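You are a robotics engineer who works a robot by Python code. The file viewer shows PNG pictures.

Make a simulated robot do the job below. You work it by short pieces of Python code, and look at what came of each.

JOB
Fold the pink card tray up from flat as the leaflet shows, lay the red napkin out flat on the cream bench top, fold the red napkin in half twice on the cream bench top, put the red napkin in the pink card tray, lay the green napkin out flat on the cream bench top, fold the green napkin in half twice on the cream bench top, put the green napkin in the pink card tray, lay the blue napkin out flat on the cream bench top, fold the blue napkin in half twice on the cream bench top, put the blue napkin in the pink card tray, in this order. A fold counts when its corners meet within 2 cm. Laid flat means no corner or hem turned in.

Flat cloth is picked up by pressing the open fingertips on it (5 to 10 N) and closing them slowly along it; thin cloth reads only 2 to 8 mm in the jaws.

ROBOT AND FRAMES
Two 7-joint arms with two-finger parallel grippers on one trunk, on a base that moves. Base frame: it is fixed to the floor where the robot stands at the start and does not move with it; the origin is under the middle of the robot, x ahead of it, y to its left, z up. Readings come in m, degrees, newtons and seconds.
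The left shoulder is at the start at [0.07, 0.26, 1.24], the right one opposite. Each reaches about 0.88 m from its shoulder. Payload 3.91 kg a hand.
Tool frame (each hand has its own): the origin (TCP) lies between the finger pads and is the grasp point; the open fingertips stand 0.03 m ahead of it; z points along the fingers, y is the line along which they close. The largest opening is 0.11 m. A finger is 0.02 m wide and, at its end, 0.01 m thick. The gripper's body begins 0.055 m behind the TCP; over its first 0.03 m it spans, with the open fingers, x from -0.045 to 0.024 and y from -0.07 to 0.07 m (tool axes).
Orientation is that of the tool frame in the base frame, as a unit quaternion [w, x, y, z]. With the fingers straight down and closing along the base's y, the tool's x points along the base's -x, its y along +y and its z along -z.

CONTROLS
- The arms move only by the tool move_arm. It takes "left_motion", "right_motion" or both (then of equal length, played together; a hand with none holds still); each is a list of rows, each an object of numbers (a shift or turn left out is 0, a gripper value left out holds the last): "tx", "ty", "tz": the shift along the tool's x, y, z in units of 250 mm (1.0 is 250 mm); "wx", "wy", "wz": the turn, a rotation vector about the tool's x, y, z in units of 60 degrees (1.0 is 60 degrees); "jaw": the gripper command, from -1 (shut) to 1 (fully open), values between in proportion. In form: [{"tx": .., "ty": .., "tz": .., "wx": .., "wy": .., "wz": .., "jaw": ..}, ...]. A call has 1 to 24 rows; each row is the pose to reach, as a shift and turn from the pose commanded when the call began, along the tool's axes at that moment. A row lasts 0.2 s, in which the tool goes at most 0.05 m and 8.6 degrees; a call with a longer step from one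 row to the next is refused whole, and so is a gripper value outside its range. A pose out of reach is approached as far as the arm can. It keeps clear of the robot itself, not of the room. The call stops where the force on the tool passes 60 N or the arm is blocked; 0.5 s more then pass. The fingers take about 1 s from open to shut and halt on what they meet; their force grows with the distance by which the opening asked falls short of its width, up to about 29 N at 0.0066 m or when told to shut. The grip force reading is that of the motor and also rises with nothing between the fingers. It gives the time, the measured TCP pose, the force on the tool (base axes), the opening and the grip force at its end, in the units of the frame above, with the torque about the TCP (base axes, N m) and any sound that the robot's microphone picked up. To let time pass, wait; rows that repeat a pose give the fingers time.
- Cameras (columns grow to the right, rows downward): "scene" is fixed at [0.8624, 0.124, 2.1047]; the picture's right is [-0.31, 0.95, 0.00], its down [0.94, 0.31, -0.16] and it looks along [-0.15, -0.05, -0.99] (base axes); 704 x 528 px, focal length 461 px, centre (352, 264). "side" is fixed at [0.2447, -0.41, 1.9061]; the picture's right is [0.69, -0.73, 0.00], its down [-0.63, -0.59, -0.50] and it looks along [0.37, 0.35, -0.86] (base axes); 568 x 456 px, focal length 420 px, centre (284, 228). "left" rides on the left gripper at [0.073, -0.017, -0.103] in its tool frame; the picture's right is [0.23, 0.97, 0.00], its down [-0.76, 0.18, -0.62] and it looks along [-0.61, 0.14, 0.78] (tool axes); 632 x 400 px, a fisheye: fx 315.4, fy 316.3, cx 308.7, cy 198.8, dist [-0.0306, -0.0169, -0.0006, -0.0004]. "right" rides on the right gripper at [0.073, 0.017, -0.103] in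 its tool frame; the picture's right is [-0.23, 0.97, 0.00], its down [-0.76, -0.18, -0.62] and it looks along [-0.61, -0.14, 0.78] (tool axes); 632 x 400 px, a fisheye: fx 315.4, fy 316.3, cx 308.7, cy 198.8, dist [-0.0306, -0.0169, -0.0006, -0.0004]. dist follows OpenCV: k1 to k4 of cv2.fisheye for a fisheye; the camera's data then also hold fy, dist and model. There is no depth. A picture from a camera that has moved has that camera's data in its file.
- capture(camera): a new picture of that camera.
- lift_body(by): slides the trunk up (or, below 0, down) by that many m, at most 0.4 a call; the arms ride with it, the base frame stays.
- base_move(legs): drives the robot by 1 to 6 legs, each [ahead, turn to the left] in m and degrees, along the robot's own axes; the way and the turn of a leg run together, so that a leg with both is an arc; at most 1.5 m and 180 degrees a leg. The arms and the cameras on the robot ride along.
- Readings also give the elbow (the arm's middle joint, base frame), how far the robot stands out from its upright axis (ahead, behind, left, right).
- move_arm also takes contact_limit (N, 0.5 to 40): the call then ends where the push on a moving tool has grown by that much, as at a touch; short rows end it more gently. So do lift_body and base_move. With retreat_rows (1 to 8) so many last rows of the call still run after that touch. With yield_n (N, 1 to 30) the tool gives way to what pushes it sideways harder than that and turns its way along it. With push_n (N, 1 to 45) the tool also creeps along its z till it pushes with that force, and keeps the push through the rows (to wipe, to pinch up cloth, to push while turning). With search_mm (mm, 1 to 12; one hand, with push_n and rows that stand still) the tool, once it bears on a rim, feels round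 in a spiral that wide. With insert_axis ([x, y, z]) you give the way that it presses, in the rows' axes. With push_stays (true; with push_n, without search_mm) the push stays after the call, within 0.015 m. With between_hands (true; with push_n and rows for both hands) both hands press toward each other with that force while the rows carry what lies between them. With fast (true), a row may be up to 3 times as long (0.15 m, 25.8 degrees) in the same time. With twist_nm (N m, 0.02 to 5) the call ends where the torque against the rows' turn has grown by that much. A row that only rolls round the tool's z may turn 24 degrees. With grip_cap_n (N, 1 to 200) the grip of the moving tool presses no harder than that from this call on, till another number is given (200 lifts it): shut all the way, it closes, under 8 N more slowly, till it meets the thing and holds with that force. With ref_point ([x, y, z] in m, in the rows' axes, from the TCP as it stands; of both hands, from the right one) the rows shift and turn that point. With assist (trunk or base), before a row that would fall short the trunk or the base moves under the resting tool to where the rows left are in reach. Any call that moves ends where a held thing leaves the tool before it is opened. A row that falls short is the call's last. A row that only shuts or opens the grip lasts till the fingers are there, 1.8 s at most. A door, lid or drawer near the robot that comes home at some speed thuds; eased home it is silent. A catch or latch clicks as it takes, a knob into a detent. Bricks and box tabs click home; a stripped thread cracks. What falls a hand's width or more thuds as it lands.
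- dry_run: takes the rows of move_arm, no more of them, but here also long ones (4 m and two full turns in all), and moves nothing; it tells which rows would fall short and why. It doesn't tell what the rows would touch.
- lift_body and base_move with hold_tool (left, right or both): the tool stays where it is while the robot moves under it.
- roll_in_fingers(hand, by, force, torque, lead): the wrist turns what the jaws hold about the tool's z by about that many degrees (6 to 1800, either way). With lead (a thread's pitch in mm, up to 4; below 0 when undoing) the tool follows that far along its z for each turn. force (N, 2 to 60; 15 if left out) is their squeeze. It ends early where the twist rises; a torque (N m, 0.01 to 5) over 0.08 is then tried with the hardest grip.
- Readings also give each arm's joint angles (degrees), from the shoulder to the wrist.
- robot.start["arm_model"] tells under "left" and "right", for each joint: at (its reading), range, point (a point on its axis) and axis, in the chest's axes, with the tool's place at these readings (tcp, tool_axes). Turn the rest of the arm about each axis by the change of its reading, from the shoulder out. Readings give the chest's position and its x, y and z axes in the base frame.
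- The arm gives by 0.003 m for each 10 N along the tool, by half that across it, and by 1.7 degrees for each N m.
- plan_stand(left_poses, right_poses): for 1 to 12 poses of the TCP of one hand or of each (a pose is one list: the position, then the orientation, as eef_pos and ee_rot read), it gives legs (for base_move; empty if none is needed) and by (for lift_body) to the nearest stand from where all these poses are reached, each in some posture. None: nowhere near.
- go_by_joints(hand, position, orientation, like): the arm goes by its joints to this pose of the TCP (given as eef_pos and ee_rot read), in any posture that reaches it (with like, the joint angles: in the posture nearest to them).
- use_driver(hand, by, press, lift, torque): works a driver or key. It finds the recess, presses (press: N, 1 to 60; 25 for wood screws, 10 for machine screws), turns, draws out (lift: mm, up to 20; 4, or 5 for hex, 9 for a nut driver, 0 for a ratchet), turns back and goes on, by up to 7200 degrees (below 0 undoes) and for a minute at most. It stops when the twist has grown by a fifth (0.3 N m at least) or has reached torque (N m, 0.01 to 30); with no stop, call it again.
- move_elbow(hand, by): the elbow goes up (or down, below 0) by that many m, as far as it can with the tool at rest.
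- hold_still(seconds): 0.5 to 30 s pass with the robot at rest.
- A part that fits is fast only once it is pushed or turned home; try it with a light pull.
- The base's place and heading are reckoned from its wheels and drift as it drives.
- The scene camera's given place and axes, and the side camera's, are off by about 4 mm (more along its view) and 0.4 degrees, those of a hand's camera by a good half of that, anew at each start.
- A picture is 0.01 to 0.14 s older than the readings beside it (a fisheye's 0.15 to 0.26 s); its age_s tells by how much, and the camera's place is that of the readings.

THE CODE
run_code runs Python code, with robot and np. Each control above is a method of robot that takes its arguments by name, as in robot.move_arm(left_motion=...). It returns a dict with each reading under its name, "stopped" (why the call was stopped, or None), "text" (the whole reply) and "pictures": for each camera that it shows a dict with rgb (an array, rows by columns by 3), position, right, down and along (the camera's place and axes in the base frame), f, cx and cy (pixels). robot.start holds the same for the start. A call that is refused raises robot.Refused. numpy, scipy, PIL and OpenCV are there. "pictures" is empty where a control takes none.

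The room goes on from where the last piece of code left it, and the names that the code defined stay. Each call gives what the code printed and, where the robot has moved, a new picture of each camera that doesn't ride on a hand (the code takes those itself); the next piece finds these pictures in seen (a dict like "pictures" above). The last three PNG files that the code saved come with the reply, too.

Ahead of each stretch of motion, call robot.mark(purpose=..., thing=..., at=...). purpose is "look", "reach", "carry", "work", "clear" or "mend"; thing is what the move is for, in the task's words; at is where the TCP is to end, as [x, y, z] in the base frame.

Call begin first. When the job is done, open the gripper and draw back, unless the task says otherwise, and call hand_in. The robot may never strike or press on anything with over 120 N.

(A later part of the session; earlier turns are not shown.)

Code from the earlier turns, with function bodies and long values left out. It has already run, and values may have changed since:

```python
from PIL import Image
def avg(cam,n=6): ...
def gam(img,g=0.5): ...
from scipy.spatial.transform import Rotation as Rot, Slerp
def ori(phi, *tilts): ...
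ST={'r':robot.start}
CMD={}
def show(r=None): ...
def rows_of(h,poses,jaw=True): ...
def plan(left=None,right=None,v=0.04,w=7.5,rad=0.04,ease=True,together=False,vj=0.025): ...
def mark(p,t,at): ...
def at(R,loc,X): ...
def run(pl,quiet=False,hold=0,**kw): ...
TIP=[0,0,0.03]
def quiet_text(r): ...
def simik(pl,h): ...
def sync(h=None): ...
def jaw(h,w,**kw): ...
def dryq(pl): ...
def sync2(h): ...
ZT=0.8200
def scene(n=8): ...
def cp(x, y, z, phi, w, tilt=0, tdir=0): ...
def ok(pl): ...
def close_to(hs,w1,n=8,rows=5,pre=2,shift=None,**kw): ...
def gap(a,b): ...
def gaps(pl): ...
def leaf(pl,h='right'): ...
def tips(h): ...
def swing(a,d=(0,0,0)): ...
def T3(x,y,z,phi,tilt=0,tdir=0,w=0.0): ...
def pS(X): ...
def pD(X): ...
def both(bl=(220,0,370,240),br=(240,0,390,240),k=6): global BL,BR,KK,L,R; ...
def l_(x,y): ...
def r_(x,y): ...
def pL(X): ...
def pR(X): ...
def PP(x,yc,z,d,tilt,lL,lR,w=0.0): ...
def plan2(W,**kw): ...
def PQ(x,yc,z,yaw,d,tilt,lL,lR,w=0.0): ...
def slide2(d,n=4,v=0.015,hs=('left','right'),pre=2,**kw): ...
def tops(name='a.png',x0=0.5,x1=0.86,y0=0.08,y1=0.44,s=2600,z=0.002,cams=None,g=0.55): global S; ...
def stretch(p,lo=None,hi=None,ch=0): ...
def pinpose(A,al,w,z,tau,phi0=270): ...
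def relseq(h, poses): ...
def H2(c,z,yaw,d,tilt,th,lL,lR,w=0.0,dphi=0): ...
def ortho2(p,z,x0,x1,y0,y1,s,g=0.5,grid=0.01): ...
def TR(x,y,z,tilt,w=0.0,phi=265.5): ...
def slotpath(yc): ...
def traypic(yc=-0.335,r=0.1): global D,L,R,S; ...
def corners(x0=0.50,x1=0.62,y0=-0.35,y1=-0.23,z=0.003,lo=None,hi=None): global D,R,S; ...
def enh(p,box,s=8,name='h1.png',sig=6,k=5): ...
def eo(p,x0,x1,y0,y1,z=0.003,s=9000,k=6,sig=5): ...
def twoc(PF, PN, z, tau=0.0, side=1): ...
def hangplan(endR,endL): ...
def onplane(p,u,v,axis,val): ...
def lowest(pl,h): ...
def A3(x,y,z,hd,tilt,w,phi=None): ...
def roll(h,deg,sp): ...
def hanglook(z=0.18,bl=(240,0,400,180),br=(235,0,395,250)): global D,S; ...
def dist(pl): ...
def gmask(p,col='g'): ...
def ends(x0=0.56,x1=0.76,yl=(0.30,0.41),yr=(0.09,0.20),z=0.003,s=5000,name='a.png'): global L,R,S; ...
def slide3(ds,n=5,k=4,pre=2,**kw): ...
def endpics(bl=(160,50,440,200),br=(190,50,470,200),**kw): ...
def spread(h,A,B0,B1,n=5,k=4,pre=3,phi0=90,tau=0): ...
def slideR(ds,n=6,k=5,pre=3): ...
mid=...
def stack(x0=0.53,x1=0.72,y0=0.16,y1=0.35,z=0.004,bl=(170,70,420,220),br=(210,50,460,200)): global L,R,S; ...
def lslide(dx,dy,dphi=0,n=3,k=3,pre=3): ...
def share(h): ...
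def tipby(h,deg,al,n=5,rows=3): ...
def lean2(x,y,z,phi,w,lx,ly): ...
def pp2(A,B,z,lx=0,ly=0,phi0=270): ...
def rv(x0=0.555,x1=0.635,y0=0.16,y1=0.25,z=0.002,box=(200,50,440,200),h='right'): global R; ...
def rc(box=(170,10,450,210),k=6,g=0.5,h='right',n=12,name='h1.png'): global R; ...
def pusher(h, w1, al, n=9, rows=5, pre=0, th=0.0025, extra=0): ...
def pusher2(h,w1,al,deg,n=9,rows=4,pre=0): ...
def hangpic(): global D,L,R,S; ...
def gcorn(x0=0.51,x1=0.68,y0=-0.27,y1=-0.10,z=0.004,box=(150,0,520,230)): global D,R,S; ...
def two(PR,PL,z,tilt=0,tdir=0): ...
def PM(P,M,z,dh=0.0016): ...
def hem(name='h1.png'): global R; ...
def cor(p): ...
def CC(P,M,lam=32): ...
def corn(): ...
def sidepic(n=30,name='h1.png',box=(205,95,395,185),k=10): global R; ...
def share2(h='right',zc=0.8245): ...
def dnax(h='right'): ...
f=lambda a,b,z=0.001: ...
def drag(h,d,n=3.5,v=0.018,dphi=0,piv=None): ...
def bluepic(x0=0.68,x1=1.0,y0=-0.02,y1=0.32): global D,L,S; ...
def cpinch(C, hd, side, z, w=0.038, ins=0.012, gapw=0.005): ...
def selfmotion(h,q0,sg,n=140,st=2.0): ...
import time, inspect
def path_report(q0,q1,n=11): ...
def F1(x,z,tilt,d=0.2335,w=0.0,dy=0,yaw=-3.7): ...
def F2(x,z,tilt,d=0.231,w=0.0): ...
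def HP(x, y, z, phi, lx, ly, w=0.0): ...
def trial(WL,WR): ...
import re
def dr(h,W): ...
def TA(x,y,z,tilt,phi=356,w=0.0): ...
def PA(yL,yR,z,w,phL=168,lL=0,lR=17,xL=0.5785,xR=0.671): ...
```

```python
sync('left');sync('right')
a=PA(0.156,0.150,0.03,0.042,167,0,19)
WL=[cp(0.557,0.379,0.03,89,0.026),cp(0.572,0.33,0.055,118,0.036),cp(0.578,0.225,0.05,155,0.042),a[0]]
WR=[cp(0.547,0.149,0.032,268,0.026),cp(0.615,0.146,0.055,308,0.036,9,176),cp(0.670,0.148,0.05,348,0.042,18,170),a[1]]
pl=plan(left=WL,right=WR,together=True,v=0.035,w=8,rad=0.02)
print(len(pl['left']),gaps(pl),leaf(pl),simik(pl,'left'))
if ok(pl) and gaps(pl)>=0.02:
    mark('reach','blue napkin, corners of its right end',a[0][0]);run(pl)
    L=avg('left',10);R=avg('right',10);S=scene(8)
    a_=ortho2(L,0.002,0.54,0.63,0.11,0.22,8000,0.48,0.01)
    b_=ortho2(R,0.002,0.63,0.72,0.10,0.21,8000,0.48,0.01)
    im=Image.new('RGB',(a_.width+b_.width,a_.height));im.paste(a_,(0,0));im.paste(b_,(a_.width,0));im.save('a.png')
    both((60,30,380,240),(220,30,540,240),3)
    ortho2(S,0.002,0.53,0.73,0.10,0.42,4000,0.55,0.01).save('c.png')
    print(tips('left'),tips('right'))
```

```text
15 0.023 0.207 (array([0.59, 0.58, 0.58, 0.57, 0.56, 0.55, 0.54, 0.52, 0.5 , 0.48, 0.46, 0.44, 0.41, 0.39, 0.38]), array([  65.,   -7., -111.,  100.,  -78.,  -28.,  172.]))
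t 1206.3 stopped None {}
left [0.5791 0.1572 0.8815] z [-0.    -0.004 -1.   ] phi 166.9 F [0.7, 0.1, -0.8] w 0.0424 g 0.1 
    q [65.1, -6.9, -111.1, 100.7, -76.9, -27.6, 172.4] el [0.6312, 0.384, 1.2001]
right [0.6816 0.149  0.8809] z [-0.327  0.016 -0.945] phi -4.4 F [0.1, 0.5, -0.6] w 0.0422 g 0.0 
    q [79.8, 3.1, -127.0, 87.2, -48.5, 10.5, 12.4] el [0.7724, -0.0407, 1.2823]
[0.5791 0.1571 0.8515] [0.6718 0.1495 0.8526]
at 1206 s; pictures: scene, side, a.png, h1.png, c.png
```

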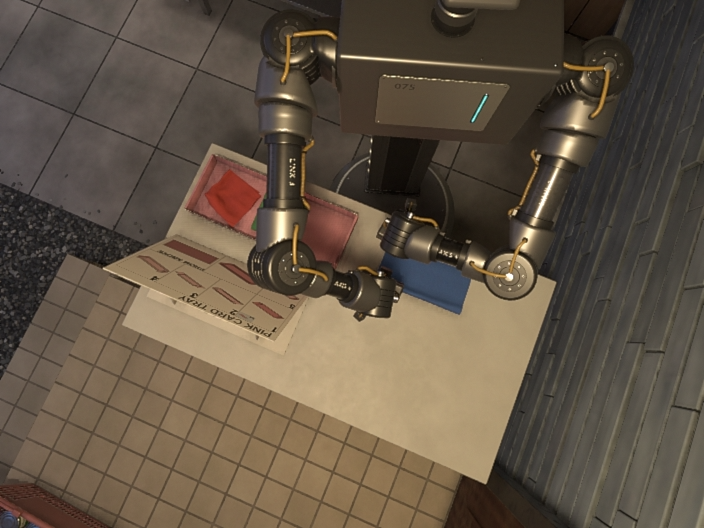

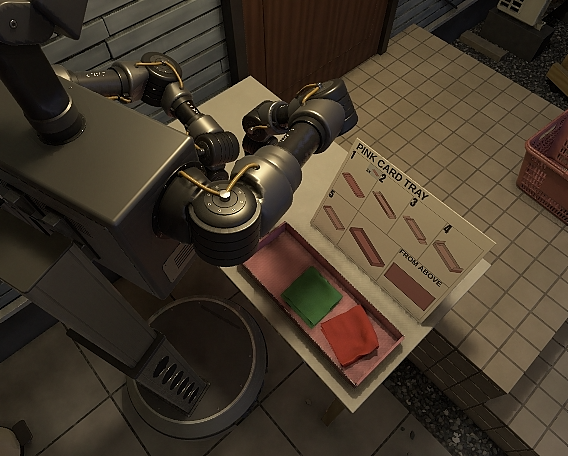

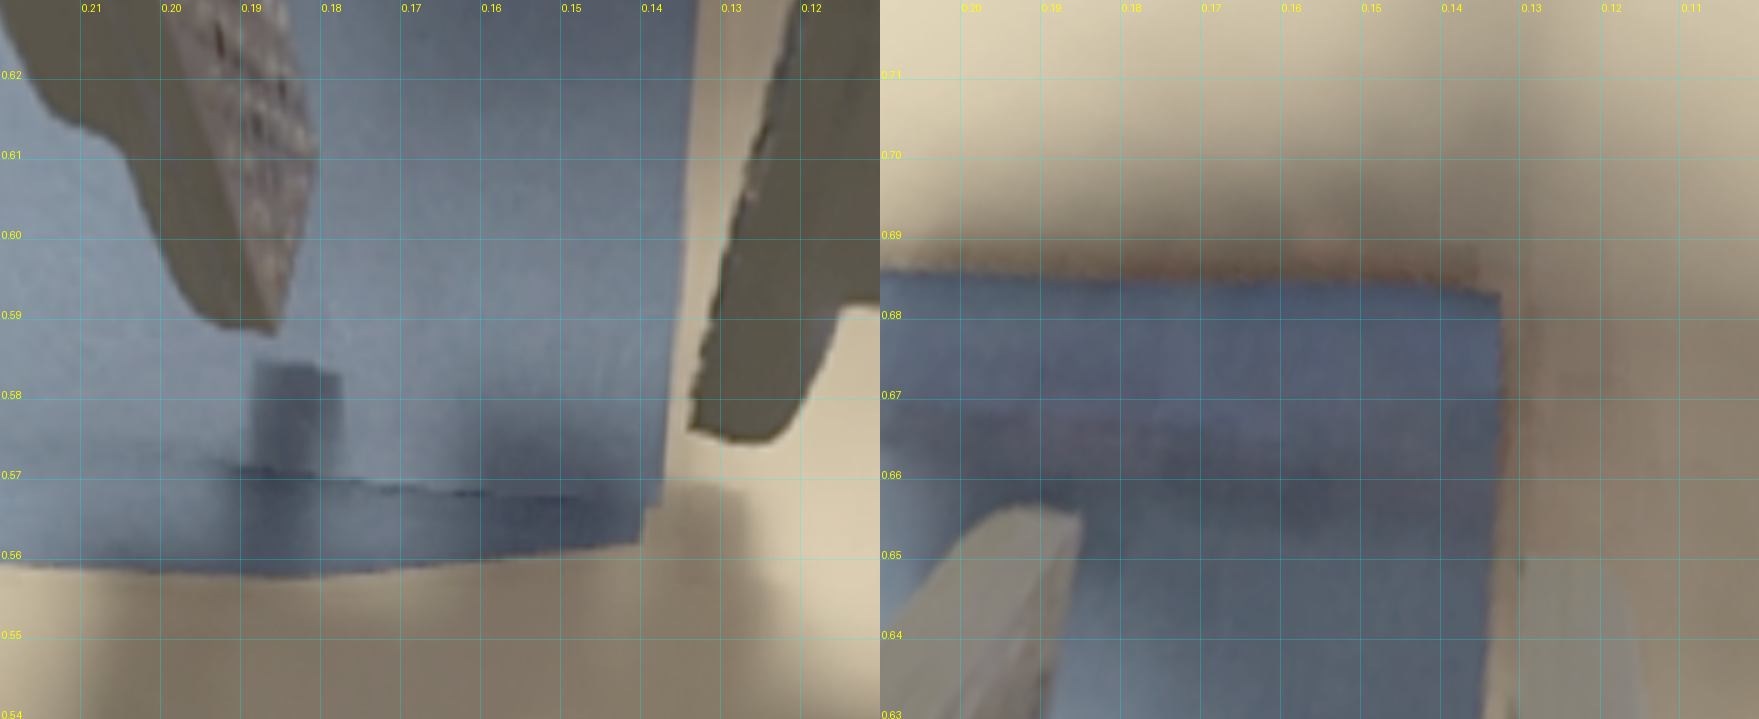

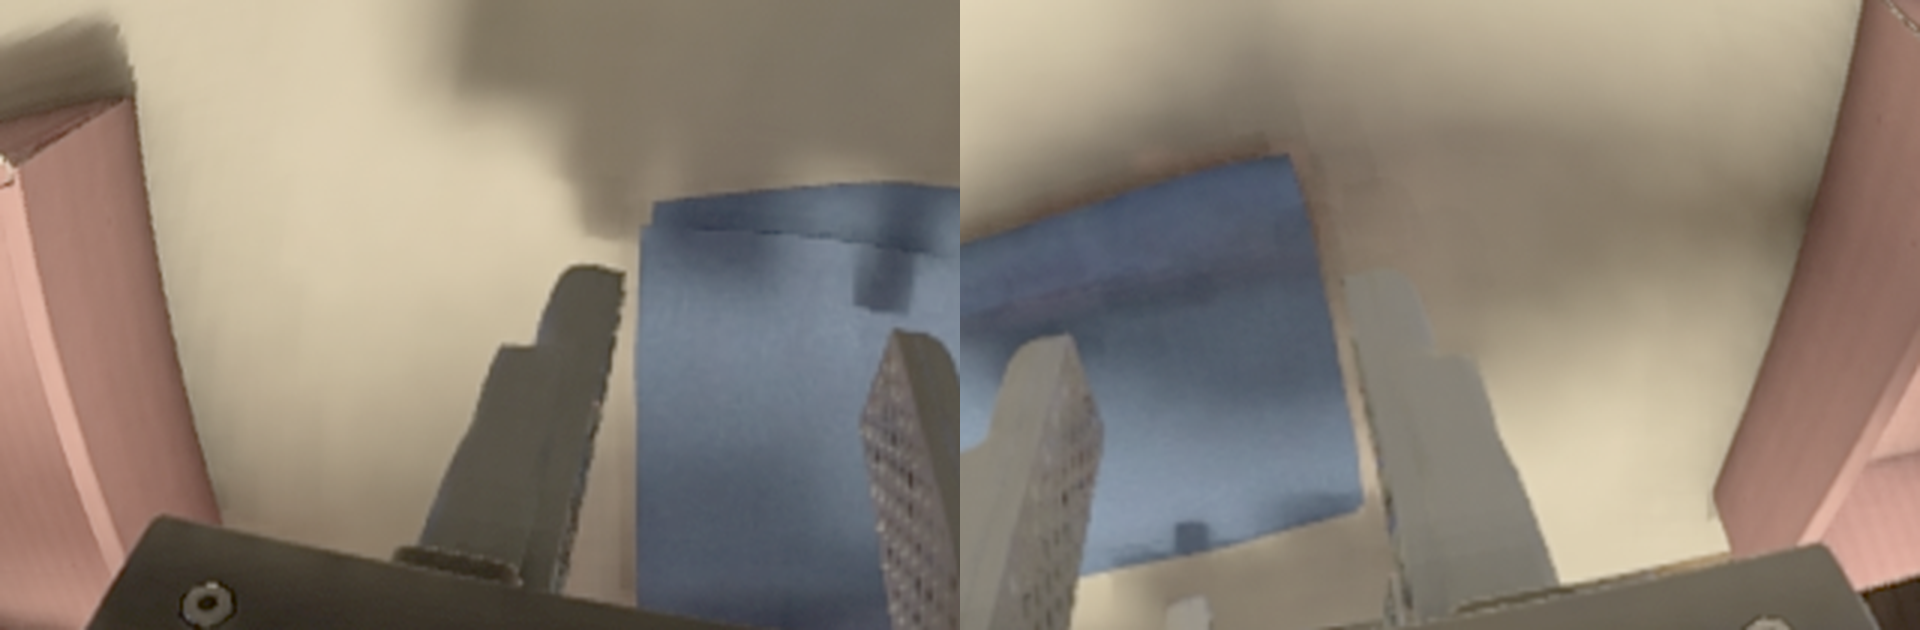

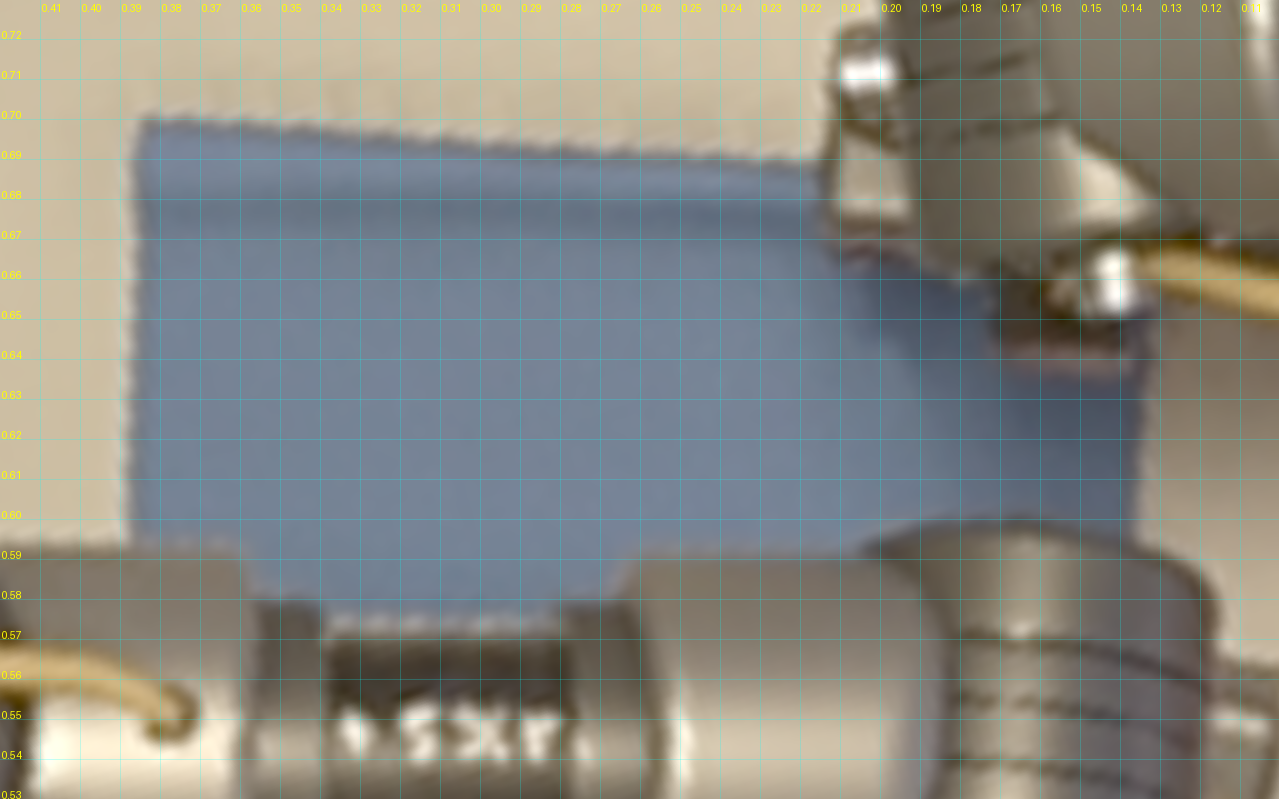

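```python
PL=lean2(0.5795,0.1535,0.0025,167,0.042,0.27,1.3);PR=lean2(0.6705,0.151,0.0025,356,0.042,-19.4,2.9)
pl=plan(left=[PL],right=[PR],together=True,v=0.014)
print(gaps(pl))
if ok(pl):
    mark('reach','blue napkin, corners of its right end',PL[0]);run(pl,quiet=True)
    print(tips('left'),tips('right'))
    r=robot.move_arm(left_motion=[{'tz':0.0}]*4,right_motion=[{'tz':0.0}]*4,push_n=9);ST['r']=r;print(quiet_text(r))
    sync2('left');sync2('right');share('left');share('right');print(tips('left'),tips('right'));show()
    both((220,60,420,220),(200,60,400,220),4)
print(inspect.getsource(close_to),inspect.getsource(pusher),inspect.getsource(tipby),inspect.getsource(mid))
```

```text
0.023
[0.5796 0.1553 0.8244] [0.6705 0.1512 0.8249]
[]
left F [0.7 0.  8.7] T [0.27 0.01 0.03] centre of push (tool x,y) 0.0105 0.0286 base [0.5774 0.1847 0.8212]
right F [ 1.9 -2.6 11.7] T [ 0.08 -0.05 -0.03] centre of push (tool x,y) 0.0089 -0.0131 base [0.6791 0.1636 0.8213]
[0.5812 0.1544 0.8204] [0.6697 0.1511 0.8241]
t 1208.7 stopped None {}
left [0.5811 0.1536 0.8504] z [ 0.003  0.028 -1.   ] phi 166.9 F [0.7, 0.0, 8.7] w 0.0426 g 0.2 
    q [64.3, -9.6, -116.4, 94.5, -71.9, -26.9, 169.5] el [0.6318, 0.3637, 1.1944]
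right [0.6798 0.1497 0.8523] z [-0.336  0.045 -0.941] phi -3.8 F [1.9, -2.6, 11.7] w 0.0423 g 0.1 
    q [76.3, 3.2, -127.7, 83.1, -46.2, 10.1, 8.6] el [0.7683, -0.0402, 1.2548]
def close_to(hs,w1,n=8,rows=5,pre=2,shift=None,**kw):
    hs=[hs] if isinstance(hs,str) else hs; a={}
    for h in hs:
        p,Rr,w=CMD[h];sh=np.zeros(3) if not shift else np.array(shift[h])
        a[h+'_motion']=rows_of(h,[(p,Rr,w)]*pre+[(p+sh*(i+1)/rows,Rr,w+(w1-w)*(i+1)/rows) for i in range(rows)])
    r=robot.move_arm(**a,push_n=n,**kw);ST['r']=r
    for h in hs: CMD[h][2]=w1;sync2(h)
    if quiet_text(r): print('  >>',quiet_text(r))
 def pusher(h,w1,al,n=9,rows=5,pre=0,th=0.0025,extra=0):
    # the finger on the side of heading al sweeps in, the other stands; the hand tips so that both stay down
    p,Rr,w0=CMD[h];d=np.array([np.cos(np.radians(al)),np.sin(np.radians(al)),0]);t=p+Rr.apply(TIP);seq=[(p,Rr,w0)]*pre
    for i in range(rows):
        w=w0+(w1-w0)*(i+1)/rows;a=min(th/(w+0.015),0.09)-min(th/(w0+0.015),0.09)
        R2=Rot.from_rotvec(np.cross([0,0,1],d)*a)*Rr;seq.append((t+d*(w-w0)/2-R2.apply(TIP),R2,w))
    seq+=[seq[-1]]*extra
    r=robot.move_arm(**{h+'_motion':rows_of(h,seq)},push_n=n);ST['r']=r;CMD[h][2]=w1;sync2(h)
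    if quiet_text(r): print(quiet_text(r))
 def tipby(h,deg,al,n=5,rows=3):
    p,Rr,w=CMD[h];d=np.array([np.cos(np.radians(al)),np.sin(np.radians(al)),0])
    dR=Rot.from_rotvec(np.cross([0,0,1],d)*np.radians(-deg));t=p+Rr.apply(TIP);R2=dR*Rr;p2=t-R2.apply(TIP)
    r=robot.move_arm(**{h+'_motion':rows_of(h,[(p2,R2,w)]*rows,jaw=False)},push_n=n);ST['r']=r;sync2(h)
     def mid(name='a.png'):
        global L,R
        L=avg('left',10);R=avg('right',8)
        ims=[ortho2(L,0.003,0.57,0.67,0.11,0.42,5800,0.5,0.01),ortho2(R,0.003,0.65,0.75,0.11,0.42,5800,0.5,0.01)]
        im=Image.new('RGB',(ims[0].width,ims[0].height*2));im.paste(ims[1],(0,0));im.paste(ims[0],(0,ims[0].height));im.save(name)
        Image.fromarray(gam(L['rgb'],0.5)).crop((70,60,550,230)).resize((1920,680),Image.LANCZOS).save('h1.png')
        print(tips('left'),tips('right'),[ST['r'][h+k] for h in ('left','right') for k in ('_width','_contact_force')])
at 1209 s; pictures: scene, side, h1.png
```

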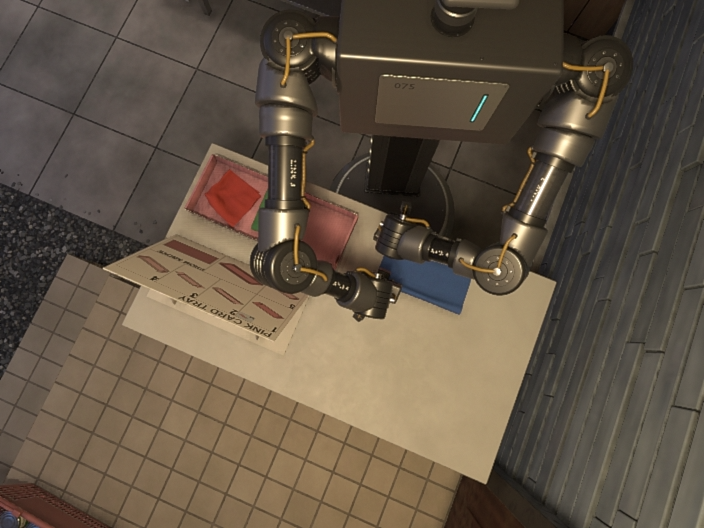

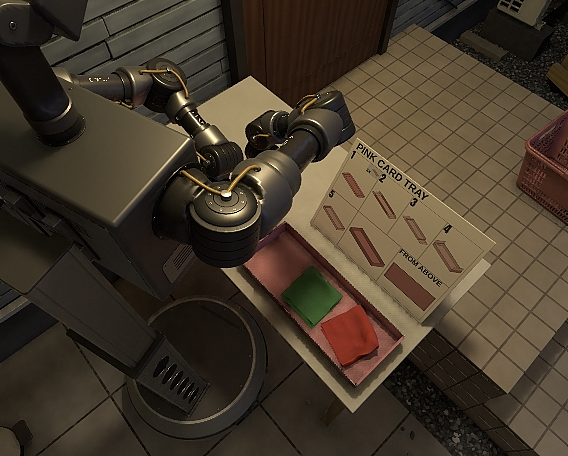

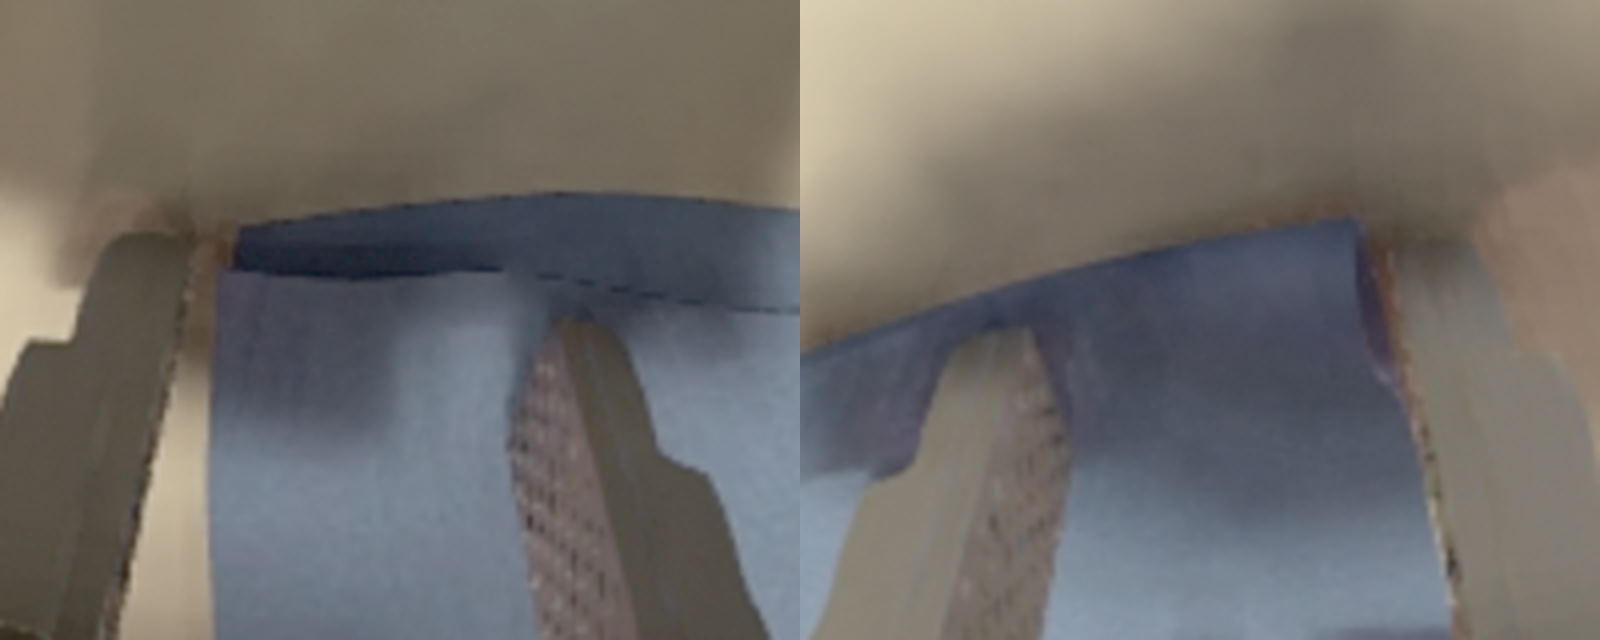

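```python
def pusherB(w1,als,n=9,rows=5,pre=0,th=0.0012,side={}):
    a={}
    for h,al in als.items():
        p,Rr,w0=CMD[h];d=np.array([np.cos(np.radians(al)),np.sin(np.radians(al)),0]);t=p+Rr.apply(TIP);seq=[(p,Rr,w0)]*pre
        sh=np.array(side.get(h,[0,0,0]))
        for i in range(rows):
            w=w0+(w1-w0)*(i+1)/rows;an=min(th/(w+0.015),0.06)-min(th/(w0+0.015),0.06)
            R2=Rot.from_rotvec(np.cross([0,0,1],d)*-an)*Rr;seq.append((t-d*(w0-w)/2+sh*(i+1)/rows-R2.apply(TIP),R2,w))
        a[h+'_motion']=rows_of(h,seq)
        print(h,seq[-1][1].apply([0,0,1]).round(3),(seq[-1][0]+seq[-1][1].apply(TIP)).round(4))
    return a
a=pusherB(0.02,{'left':77,'right':86},rows=4,side={'left':[0.002,0,0]})
```

```text
left [ 0.006  0.033 -0.999] [0.5806 0.1435 0.8178]
right [-0.336  0.055 -0.94 ] [0.668  0.1405 0.8207]
at 1209 s; pictures: none, as the robot has not moved
```

```python
mark('work','fold the blue napkin in half again',CMD['left'][0]+[0,-0.02,0])
r=robot.move_arm(**a,push_n=9);ST['r']=r;print(quiet_text(r))
for h in ('left','right'): CMD[h][2]=0.02;sync2(h)
share('left');share('right');print(tips('left'),tips('right'));show()
both((240,70,400,210),(220,70,380,210),6)
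S=scene(8);ortho2(S,0.002,0.53,0.73,0.10,0.42,4000,0.55,0.01).save('c.png')
```

```text
[]
left F [0.5 1.7 8.9] T [ 0.2   0.   -0.02] centre of push (tool x,y) 0.0053 0.0149 base [0.5772 0.1608 0.8219]
right F [-0.7  1.6 10.1] T [0.19 0.   0.02] centre of push (tool x,y) 0.012 -0.0123 base [0.6799 0.1548 0.8202]
[0.5789 0.145  0.8213] [0.6677 0.1432 0.8237]
t 1210.2 stopped None {}
left [0.5788 0.1439 0.8513] z [ 0.004  0.038 -0.999] phi 166.9 F [0.5, 1.7, 8.9] w 0.02 g 1.5 
    q [64.0, -11.7, -116.3, 92.6, -73.0, -26.4, 170.2] el [0.6275, 0.3514, 1.1901]
right [0.6777 0.1413 0.8519] z [-0.333  0.064 -0.941] phi -3.3 F [-0.7, 1.6, 10.1] w 0.0193 g 1.2 
    q [76.3, 5.4, -127.6, 85.7, -45.1, 8.3, 8.0] el [0.77, -0.0538, 1.2606]
at 1210 s; pictures: scene, side, h1.png, c.png
```

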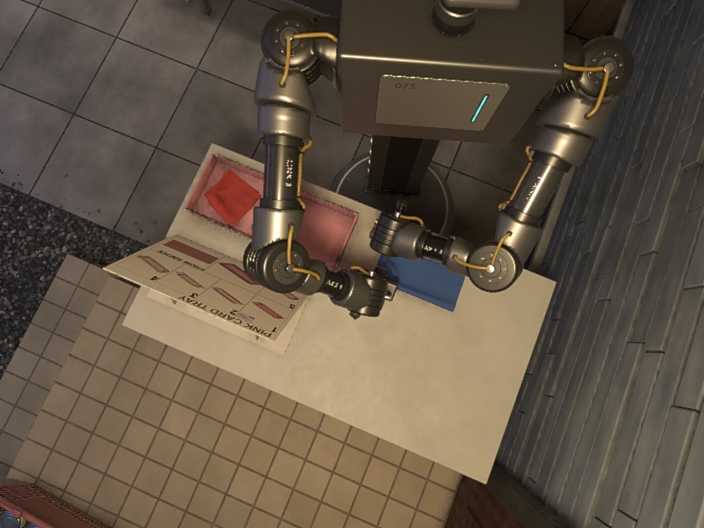

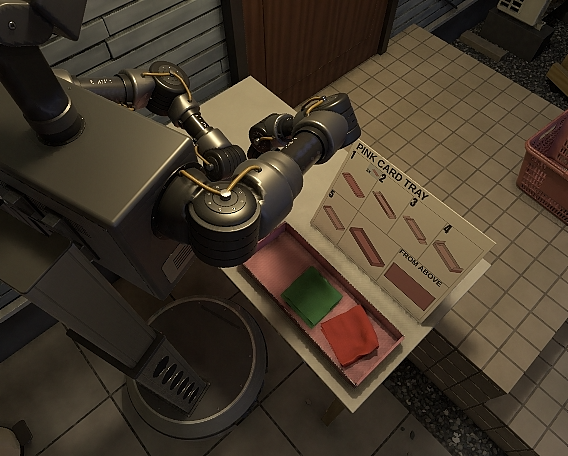

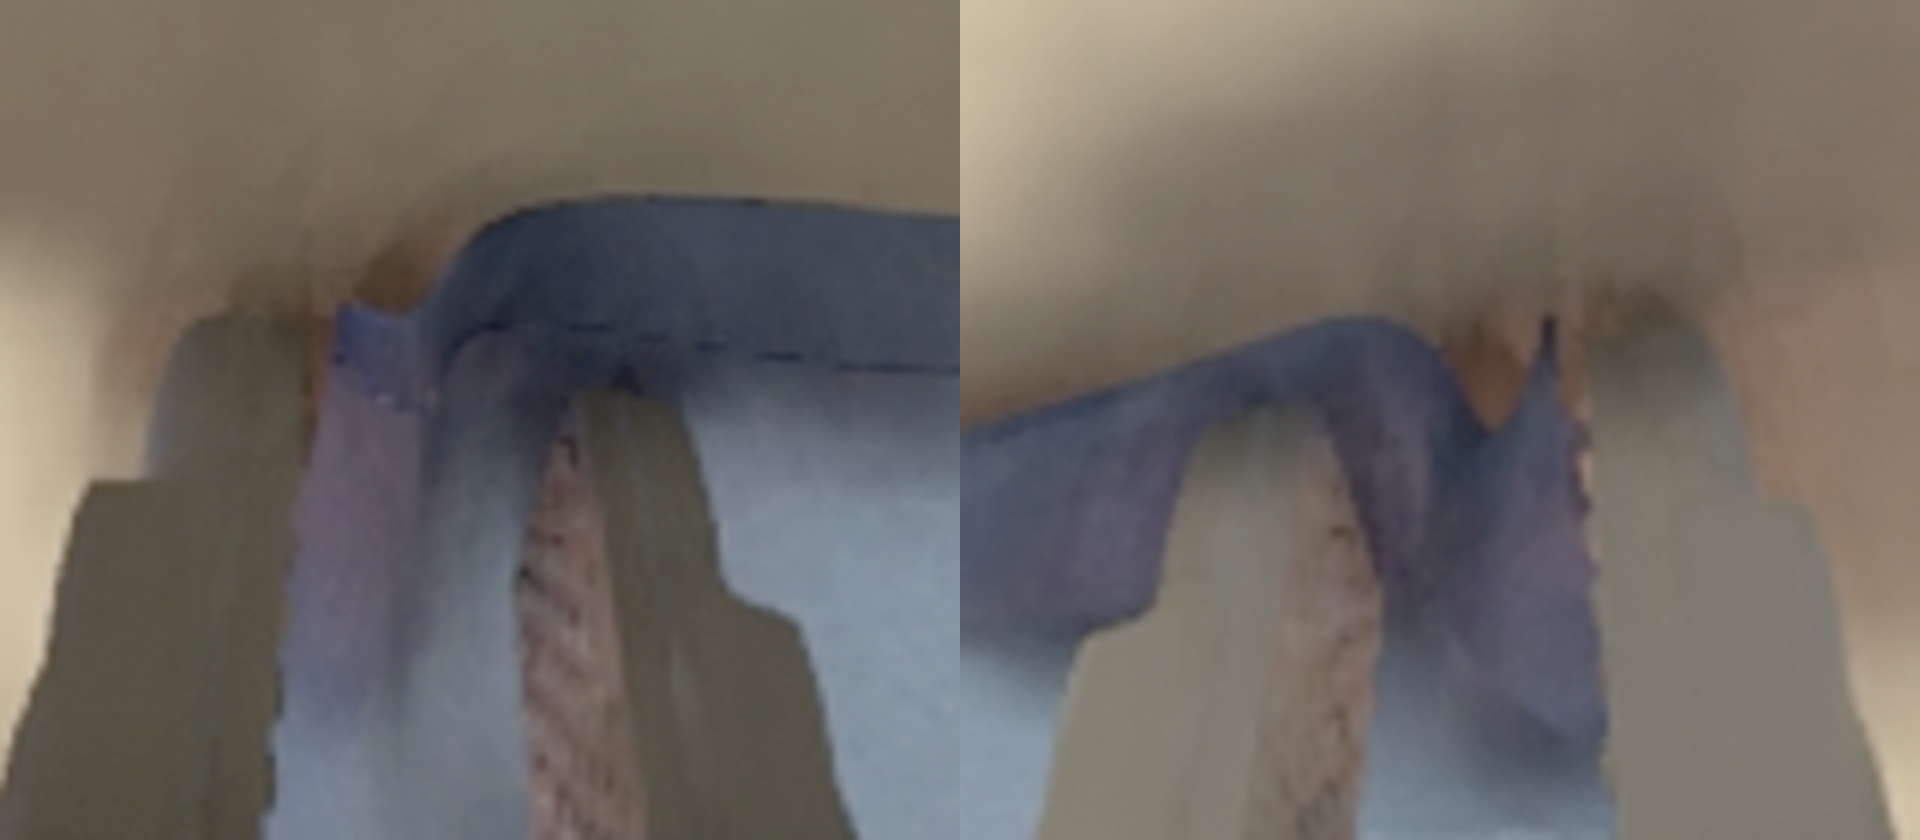

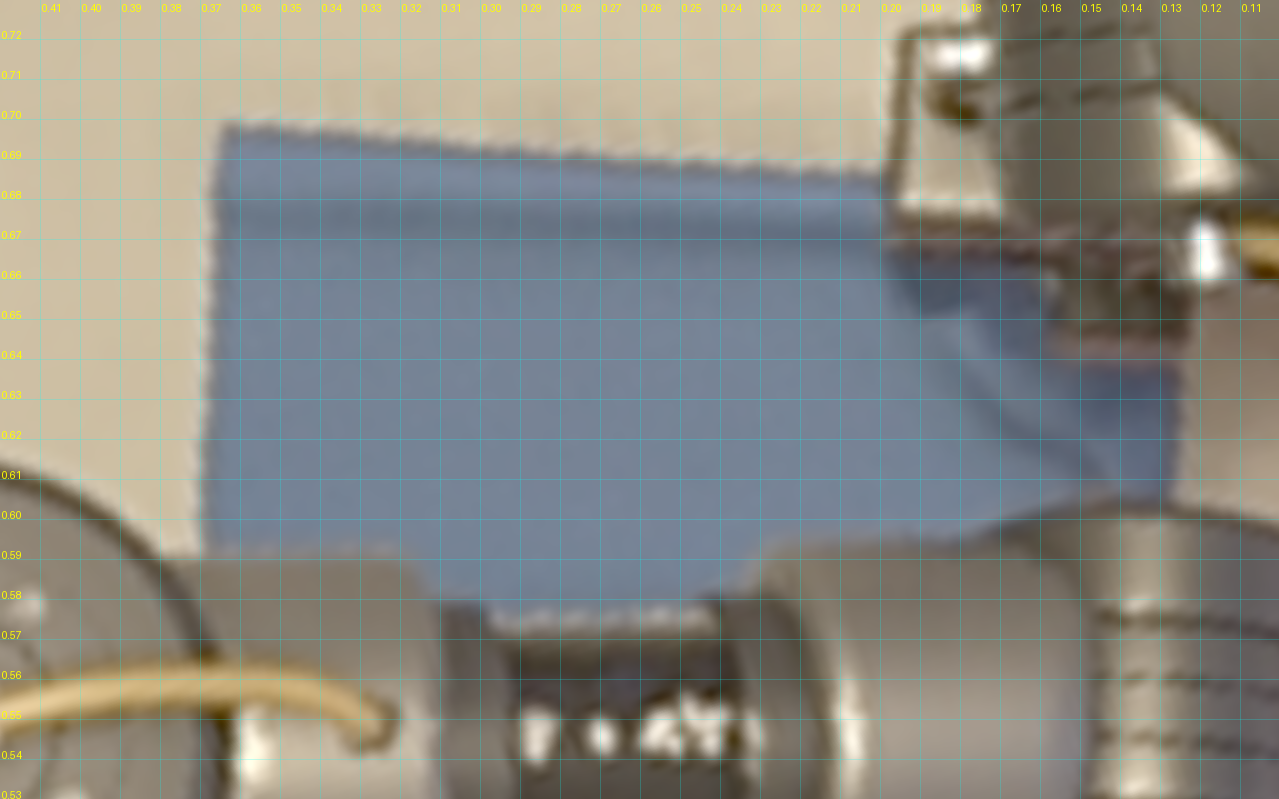

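```python
a=pusherB(0.0,{'left':77,'right':86},rows=4,th=0.0,side={'left':[0.002,0,0]})
for h in a: a[h].append(a[h][-1])
r=robot.move_arm(**a,push_n=7);ST['r']=r;print(quiet_text(r))
for h in ('left','right'): CMD[h][2]=0.0;sync2(h)
show()
if min(r['left_finger_force'],r['right_finger_force'])<20:
    jaw(['left','right'],0,grip_cap_n=25);show()
print(tips('left'),tips('right'))
both((240,70,400,210),(220,70,380,210),6)
S=scene(8);ortho2(S,0.002,0.53,0.73,0.10,0.42,4000,0.55,0.01).save('c.png')
```

```text
left [ 0.004  0.032 -0.999] [0.5786 0.1349 0.8187]
right [-0.333  0.059 -0.941] [0.6667 0.1329 0.8209]
[]
t 1211.5 stopped None {}
left [0.5798 0.1337 0.8502] z [ 0.004  0.032 -0.999] phi 166.8 F [0.7, 1.4, 6.5] w 0.0038 g 29.6 
    q [63.7, -12.7, -116.0, 91.6, -73.0, -26.3, 170.1] el [0.628, 0.3441, 1.1913]
right [0.6784 0.1288 0.8522] z [-0.331  0.066 -0.941] phi -3.3 F [-0.7, 1.8, 7.8] w 0.0035 g 7.0 
    q [76.5, 6.9, -127.8, 87.5, -45.0, 7.4, 7.9] el [0.7709, -0.0629, 1.26]
t 1211.9 stopped None {}
left [0.5794 0.1336 0.8502] z [ 0.008  0.033 -0.999] phi 166.8 F [0.8, 1.7, 4.8] w 0.0038 g 28.7 
    q [63.6, -12.8, -116.1, 91.6, -73.2, -26.5, 170.3] el [0.6311, 0.3424, 1.19]
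right [0.6783 0.1288 0.8522] z [-0.333  0.06  -0.941] phi -3.4 F [-0.7, 1.2, 11.1] w 0.003 g 29.5 
    q [76.5, 6.7, -127.8, 87.3, -45.2, 7.5, 8.0] el [0.7694, -0.0651, 1.2604]
[0.5796 0.1346 0.8202] [0.6683 0.1306 0.824 ]
at 1212 s; pictures: scene, side, h1.png, c.png
```

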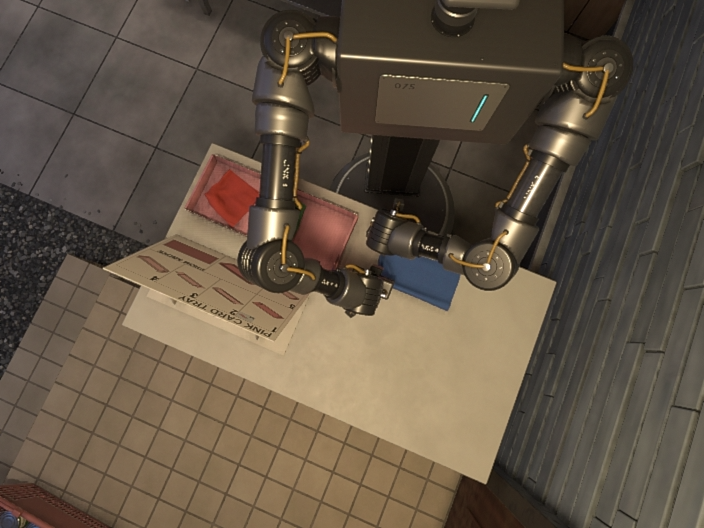

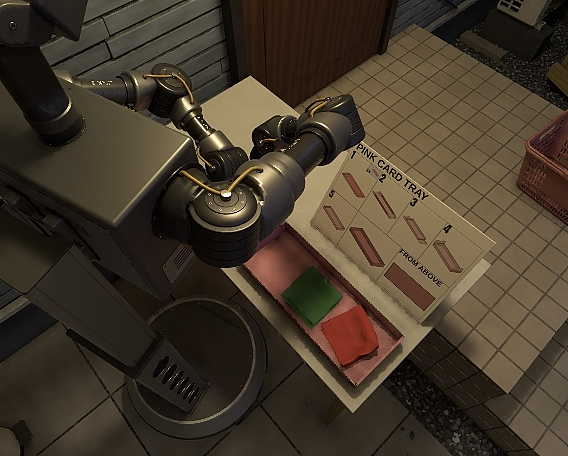

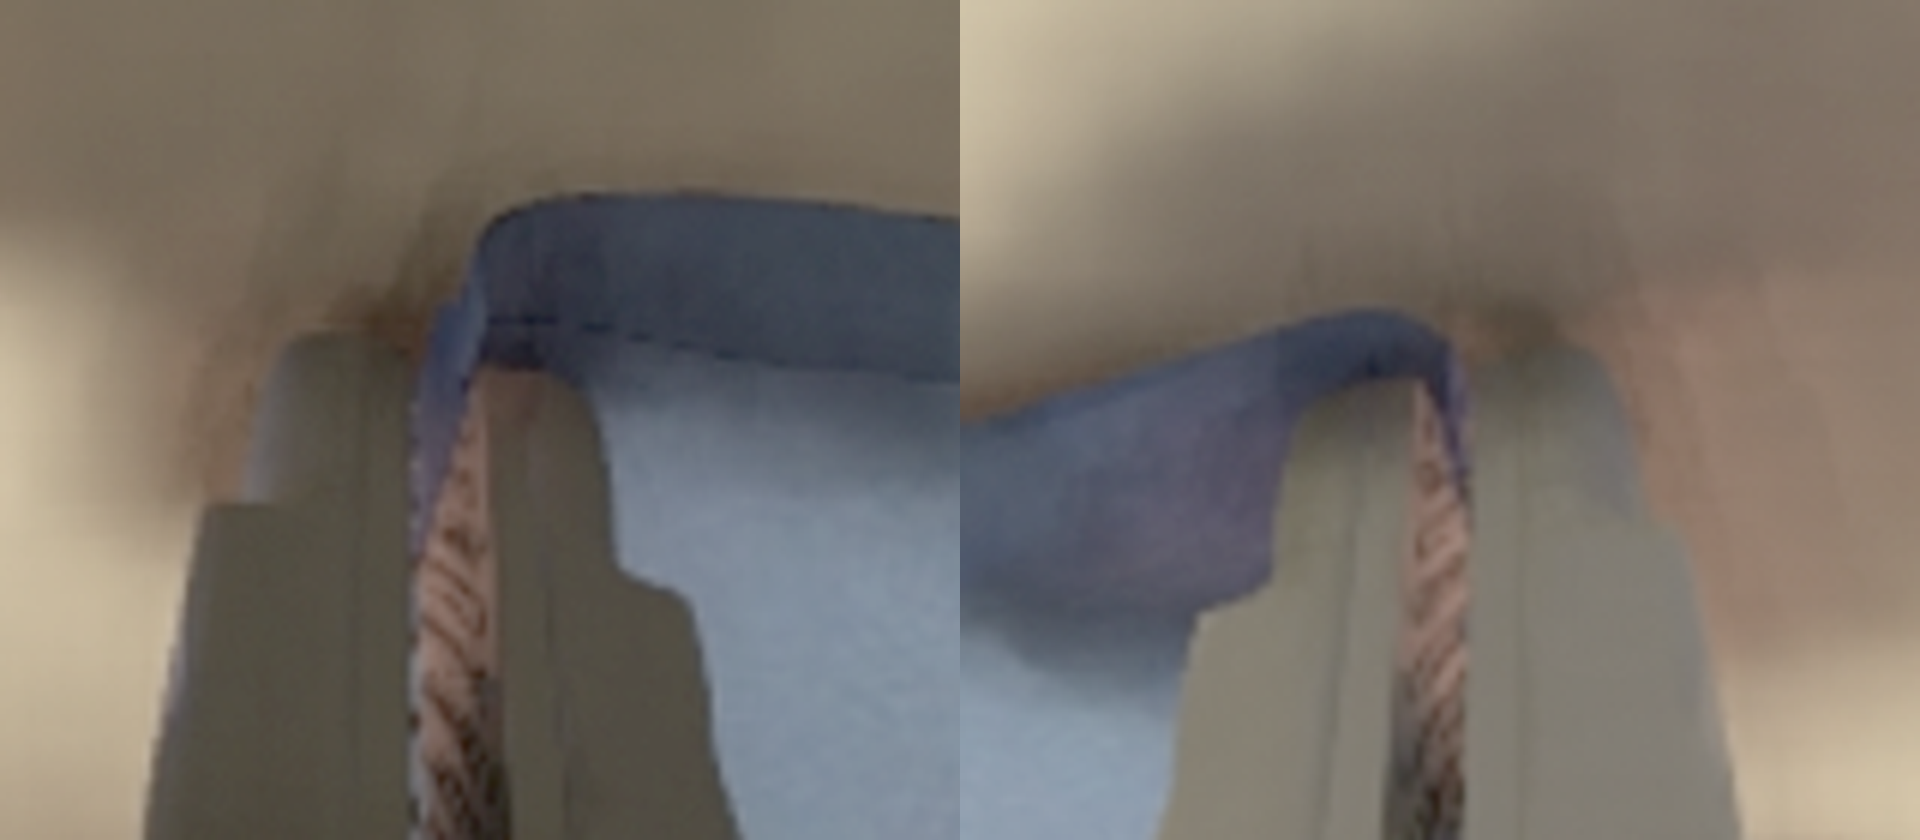

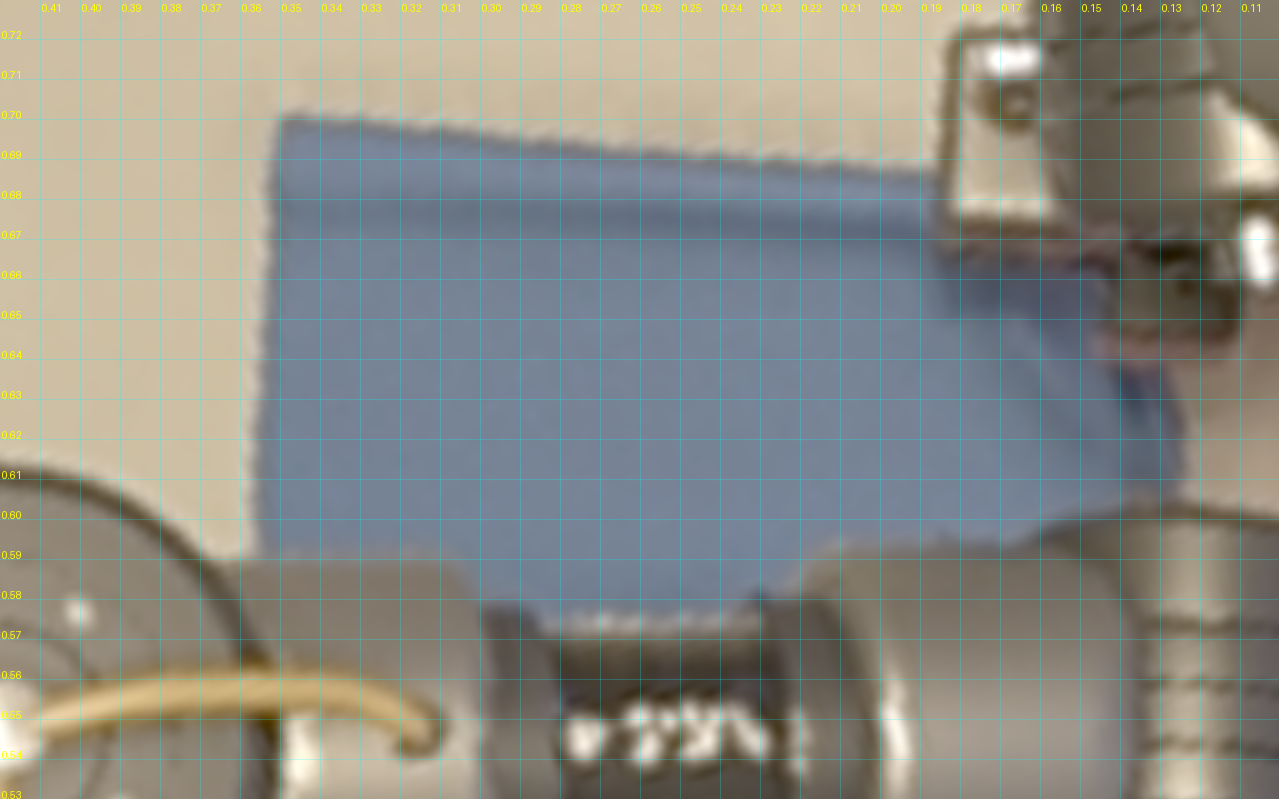

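```python
def F3(y,z,phL,tL,tR,w=0.0,dx=0.0,d=0.0895,dyR=-0.005,lR=-19.5):
    xl=0.5796+(y-0.1346)*0.06+dx
    return HP(xl,y,z,phL,0,tL,w),HP(xl+d,y+dyR,z+0.0035,356.5,lR,tR,w)
W=[F3(0.137,0.014,166,1,3),F3(0.160,0.042,164,0,3),F3(0.195,0.073,163,-2,3),F3(0.232,0.094,164,-4,3),F3(0.275,0.070,167,-5,4),F3(0.310,0.032,171,-4,7)]
pl=plan2(W,v=0.02,rad=0.015)
print(len(pl['left']),dist(pl),gaps(pl),leaf(pl),simik(pl,'left'))
print(dryq(pl))
W2=W+[F3(0.323,0.010,172,-3,8),F3(0.345,0.008,172,-2,11,0.025),F3(0.372,0.008,172,0,17,0.025)]
pl2=plan2(W2,v=0.02,rad=0.015);print(dryq(pl2),gaps(pl2),simik(pl2,'left')[0].max())
```

```text
14 [0.089 0.09  0.09  0.09  0.09  0.09  0.09  0.09  0.09  0.09  0.09  0.09  0.09  0.09 ] 0.016 0.185 (array([0.35, 0.36, 0.38, 0.39, 0.41, 0.43, 0.46, 0.48, 0.5 , 0.52, 0.54, 0.55, 0.55, 0.56]), array([  68.,   21., -111.,  113.,  -67.,  -29.,  157.]))
every row is in reach
every row is in reach 0.016 0.59
at 1212 s; pictures: scene, side
```

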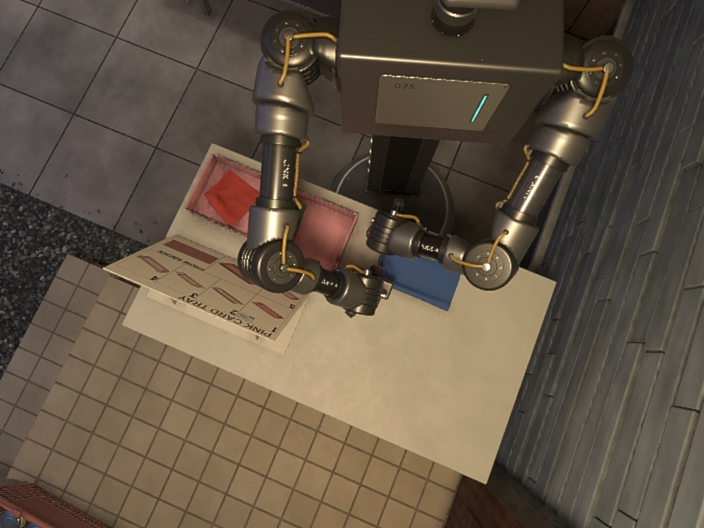

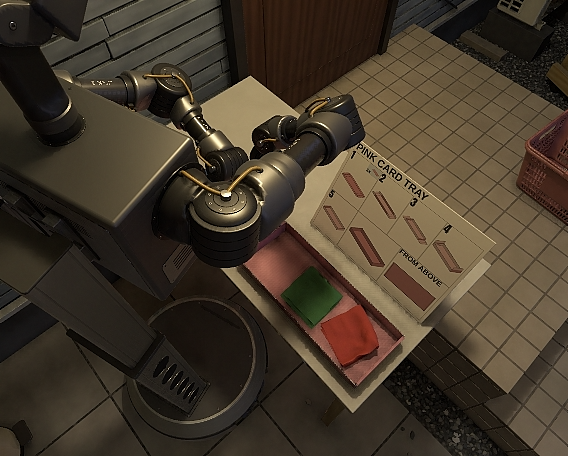

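```python
W=[F3(0.137,0.014,166,1,3,lR=-20.5),F3(0.160,0.042,165,0,3,lR=-21.5),F3(0.195,0.073,164,-2,3,lR=-22),F3(0.232,0.094,165,-4,3,lR=-22),F3(0.275,0.070,168,-5,4,lR=-21),F3(0.308,0.034,172,-4,7)]
pl=plan2(W,v=0.02,rad=0.015);print(gaps(pl))
def f2pics(bl=(200,40,520,240),br=(110,40,430,240)):
    global L,R,S
    L=avg('left',10);R=avg('right',10);S=scene(8)
    ims=[ortho2(R,0.002,0.65,0.73,0.20,0.40,8000,0.5,0.01),ortho2(L,0.002,0.55,0.63,0.20,0.40,8000,0.5,0.01)]
    im=Image.new('RGB',(ims[0].width,ims[0].height*2))
    for k,i in enumerate(ims): im.paste(i,(0,k*ims[0].height))
    im.save('a.png')
    a=Image.fromarray(gam(L['rgb'],0.5)).crop(bl);b=Image.fromarray(gam(R['rgb'],0.5)).crop(br)
    a=a.resize((a.width*5,a.height*5),Image.LANCZOS);b=b.resize((b.width*5,b.height*5),Image.LANCZOS)
    im=Image.new('RGB',(max(a.width,b.width),a.height+b.height));im.paste(a,(0,0));im.paste(b,(0,a.height));im.save('h1.png')
    ortho2(S,0.002,0.54,0.73,0.18,0.41,4500,0.55,0.01).save('c.png')
    print(tips('left'),tips('right'))
if ok(pl):
    mark('work','fold the blue napkin in half again',W[-1][0][0]);run(pl,grip_cap_n=200)
    time.sleep(0.5);f2pics((130,60,450,220),(180,60,500,220))
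```

```text
0.02
t 1215.1 stopped None {}
left [0.5883 0.3101 0.8852] z [ 0.005 -0.068 -0.998] phi 171.9 F [0.4, 0.2, -0.4] w 0.0038 g 29.5 
    q [69.4, 19.8, -112.1, 114.5, -66.6, -29.0, 159.8] el [0.5985, 0.554, 1.2243]
right [0.6875 0.2991 0.8839] z [-0.342  0.107 -0.934] phi -1.2 F [-0.5, 0.6, -0.5] w 0.003 g 28.9 
    q [75.9, -15.3, -123.1, 57.7, -50.7, 22.9, 5.3] el [0.7176, 0.0725, 1.263]
[0.5885 0.308  0.8553] [0.6772 0.3023 0.8559]
at 1215 s; pictures: scene, side, a.png, h1.png, c.png
```

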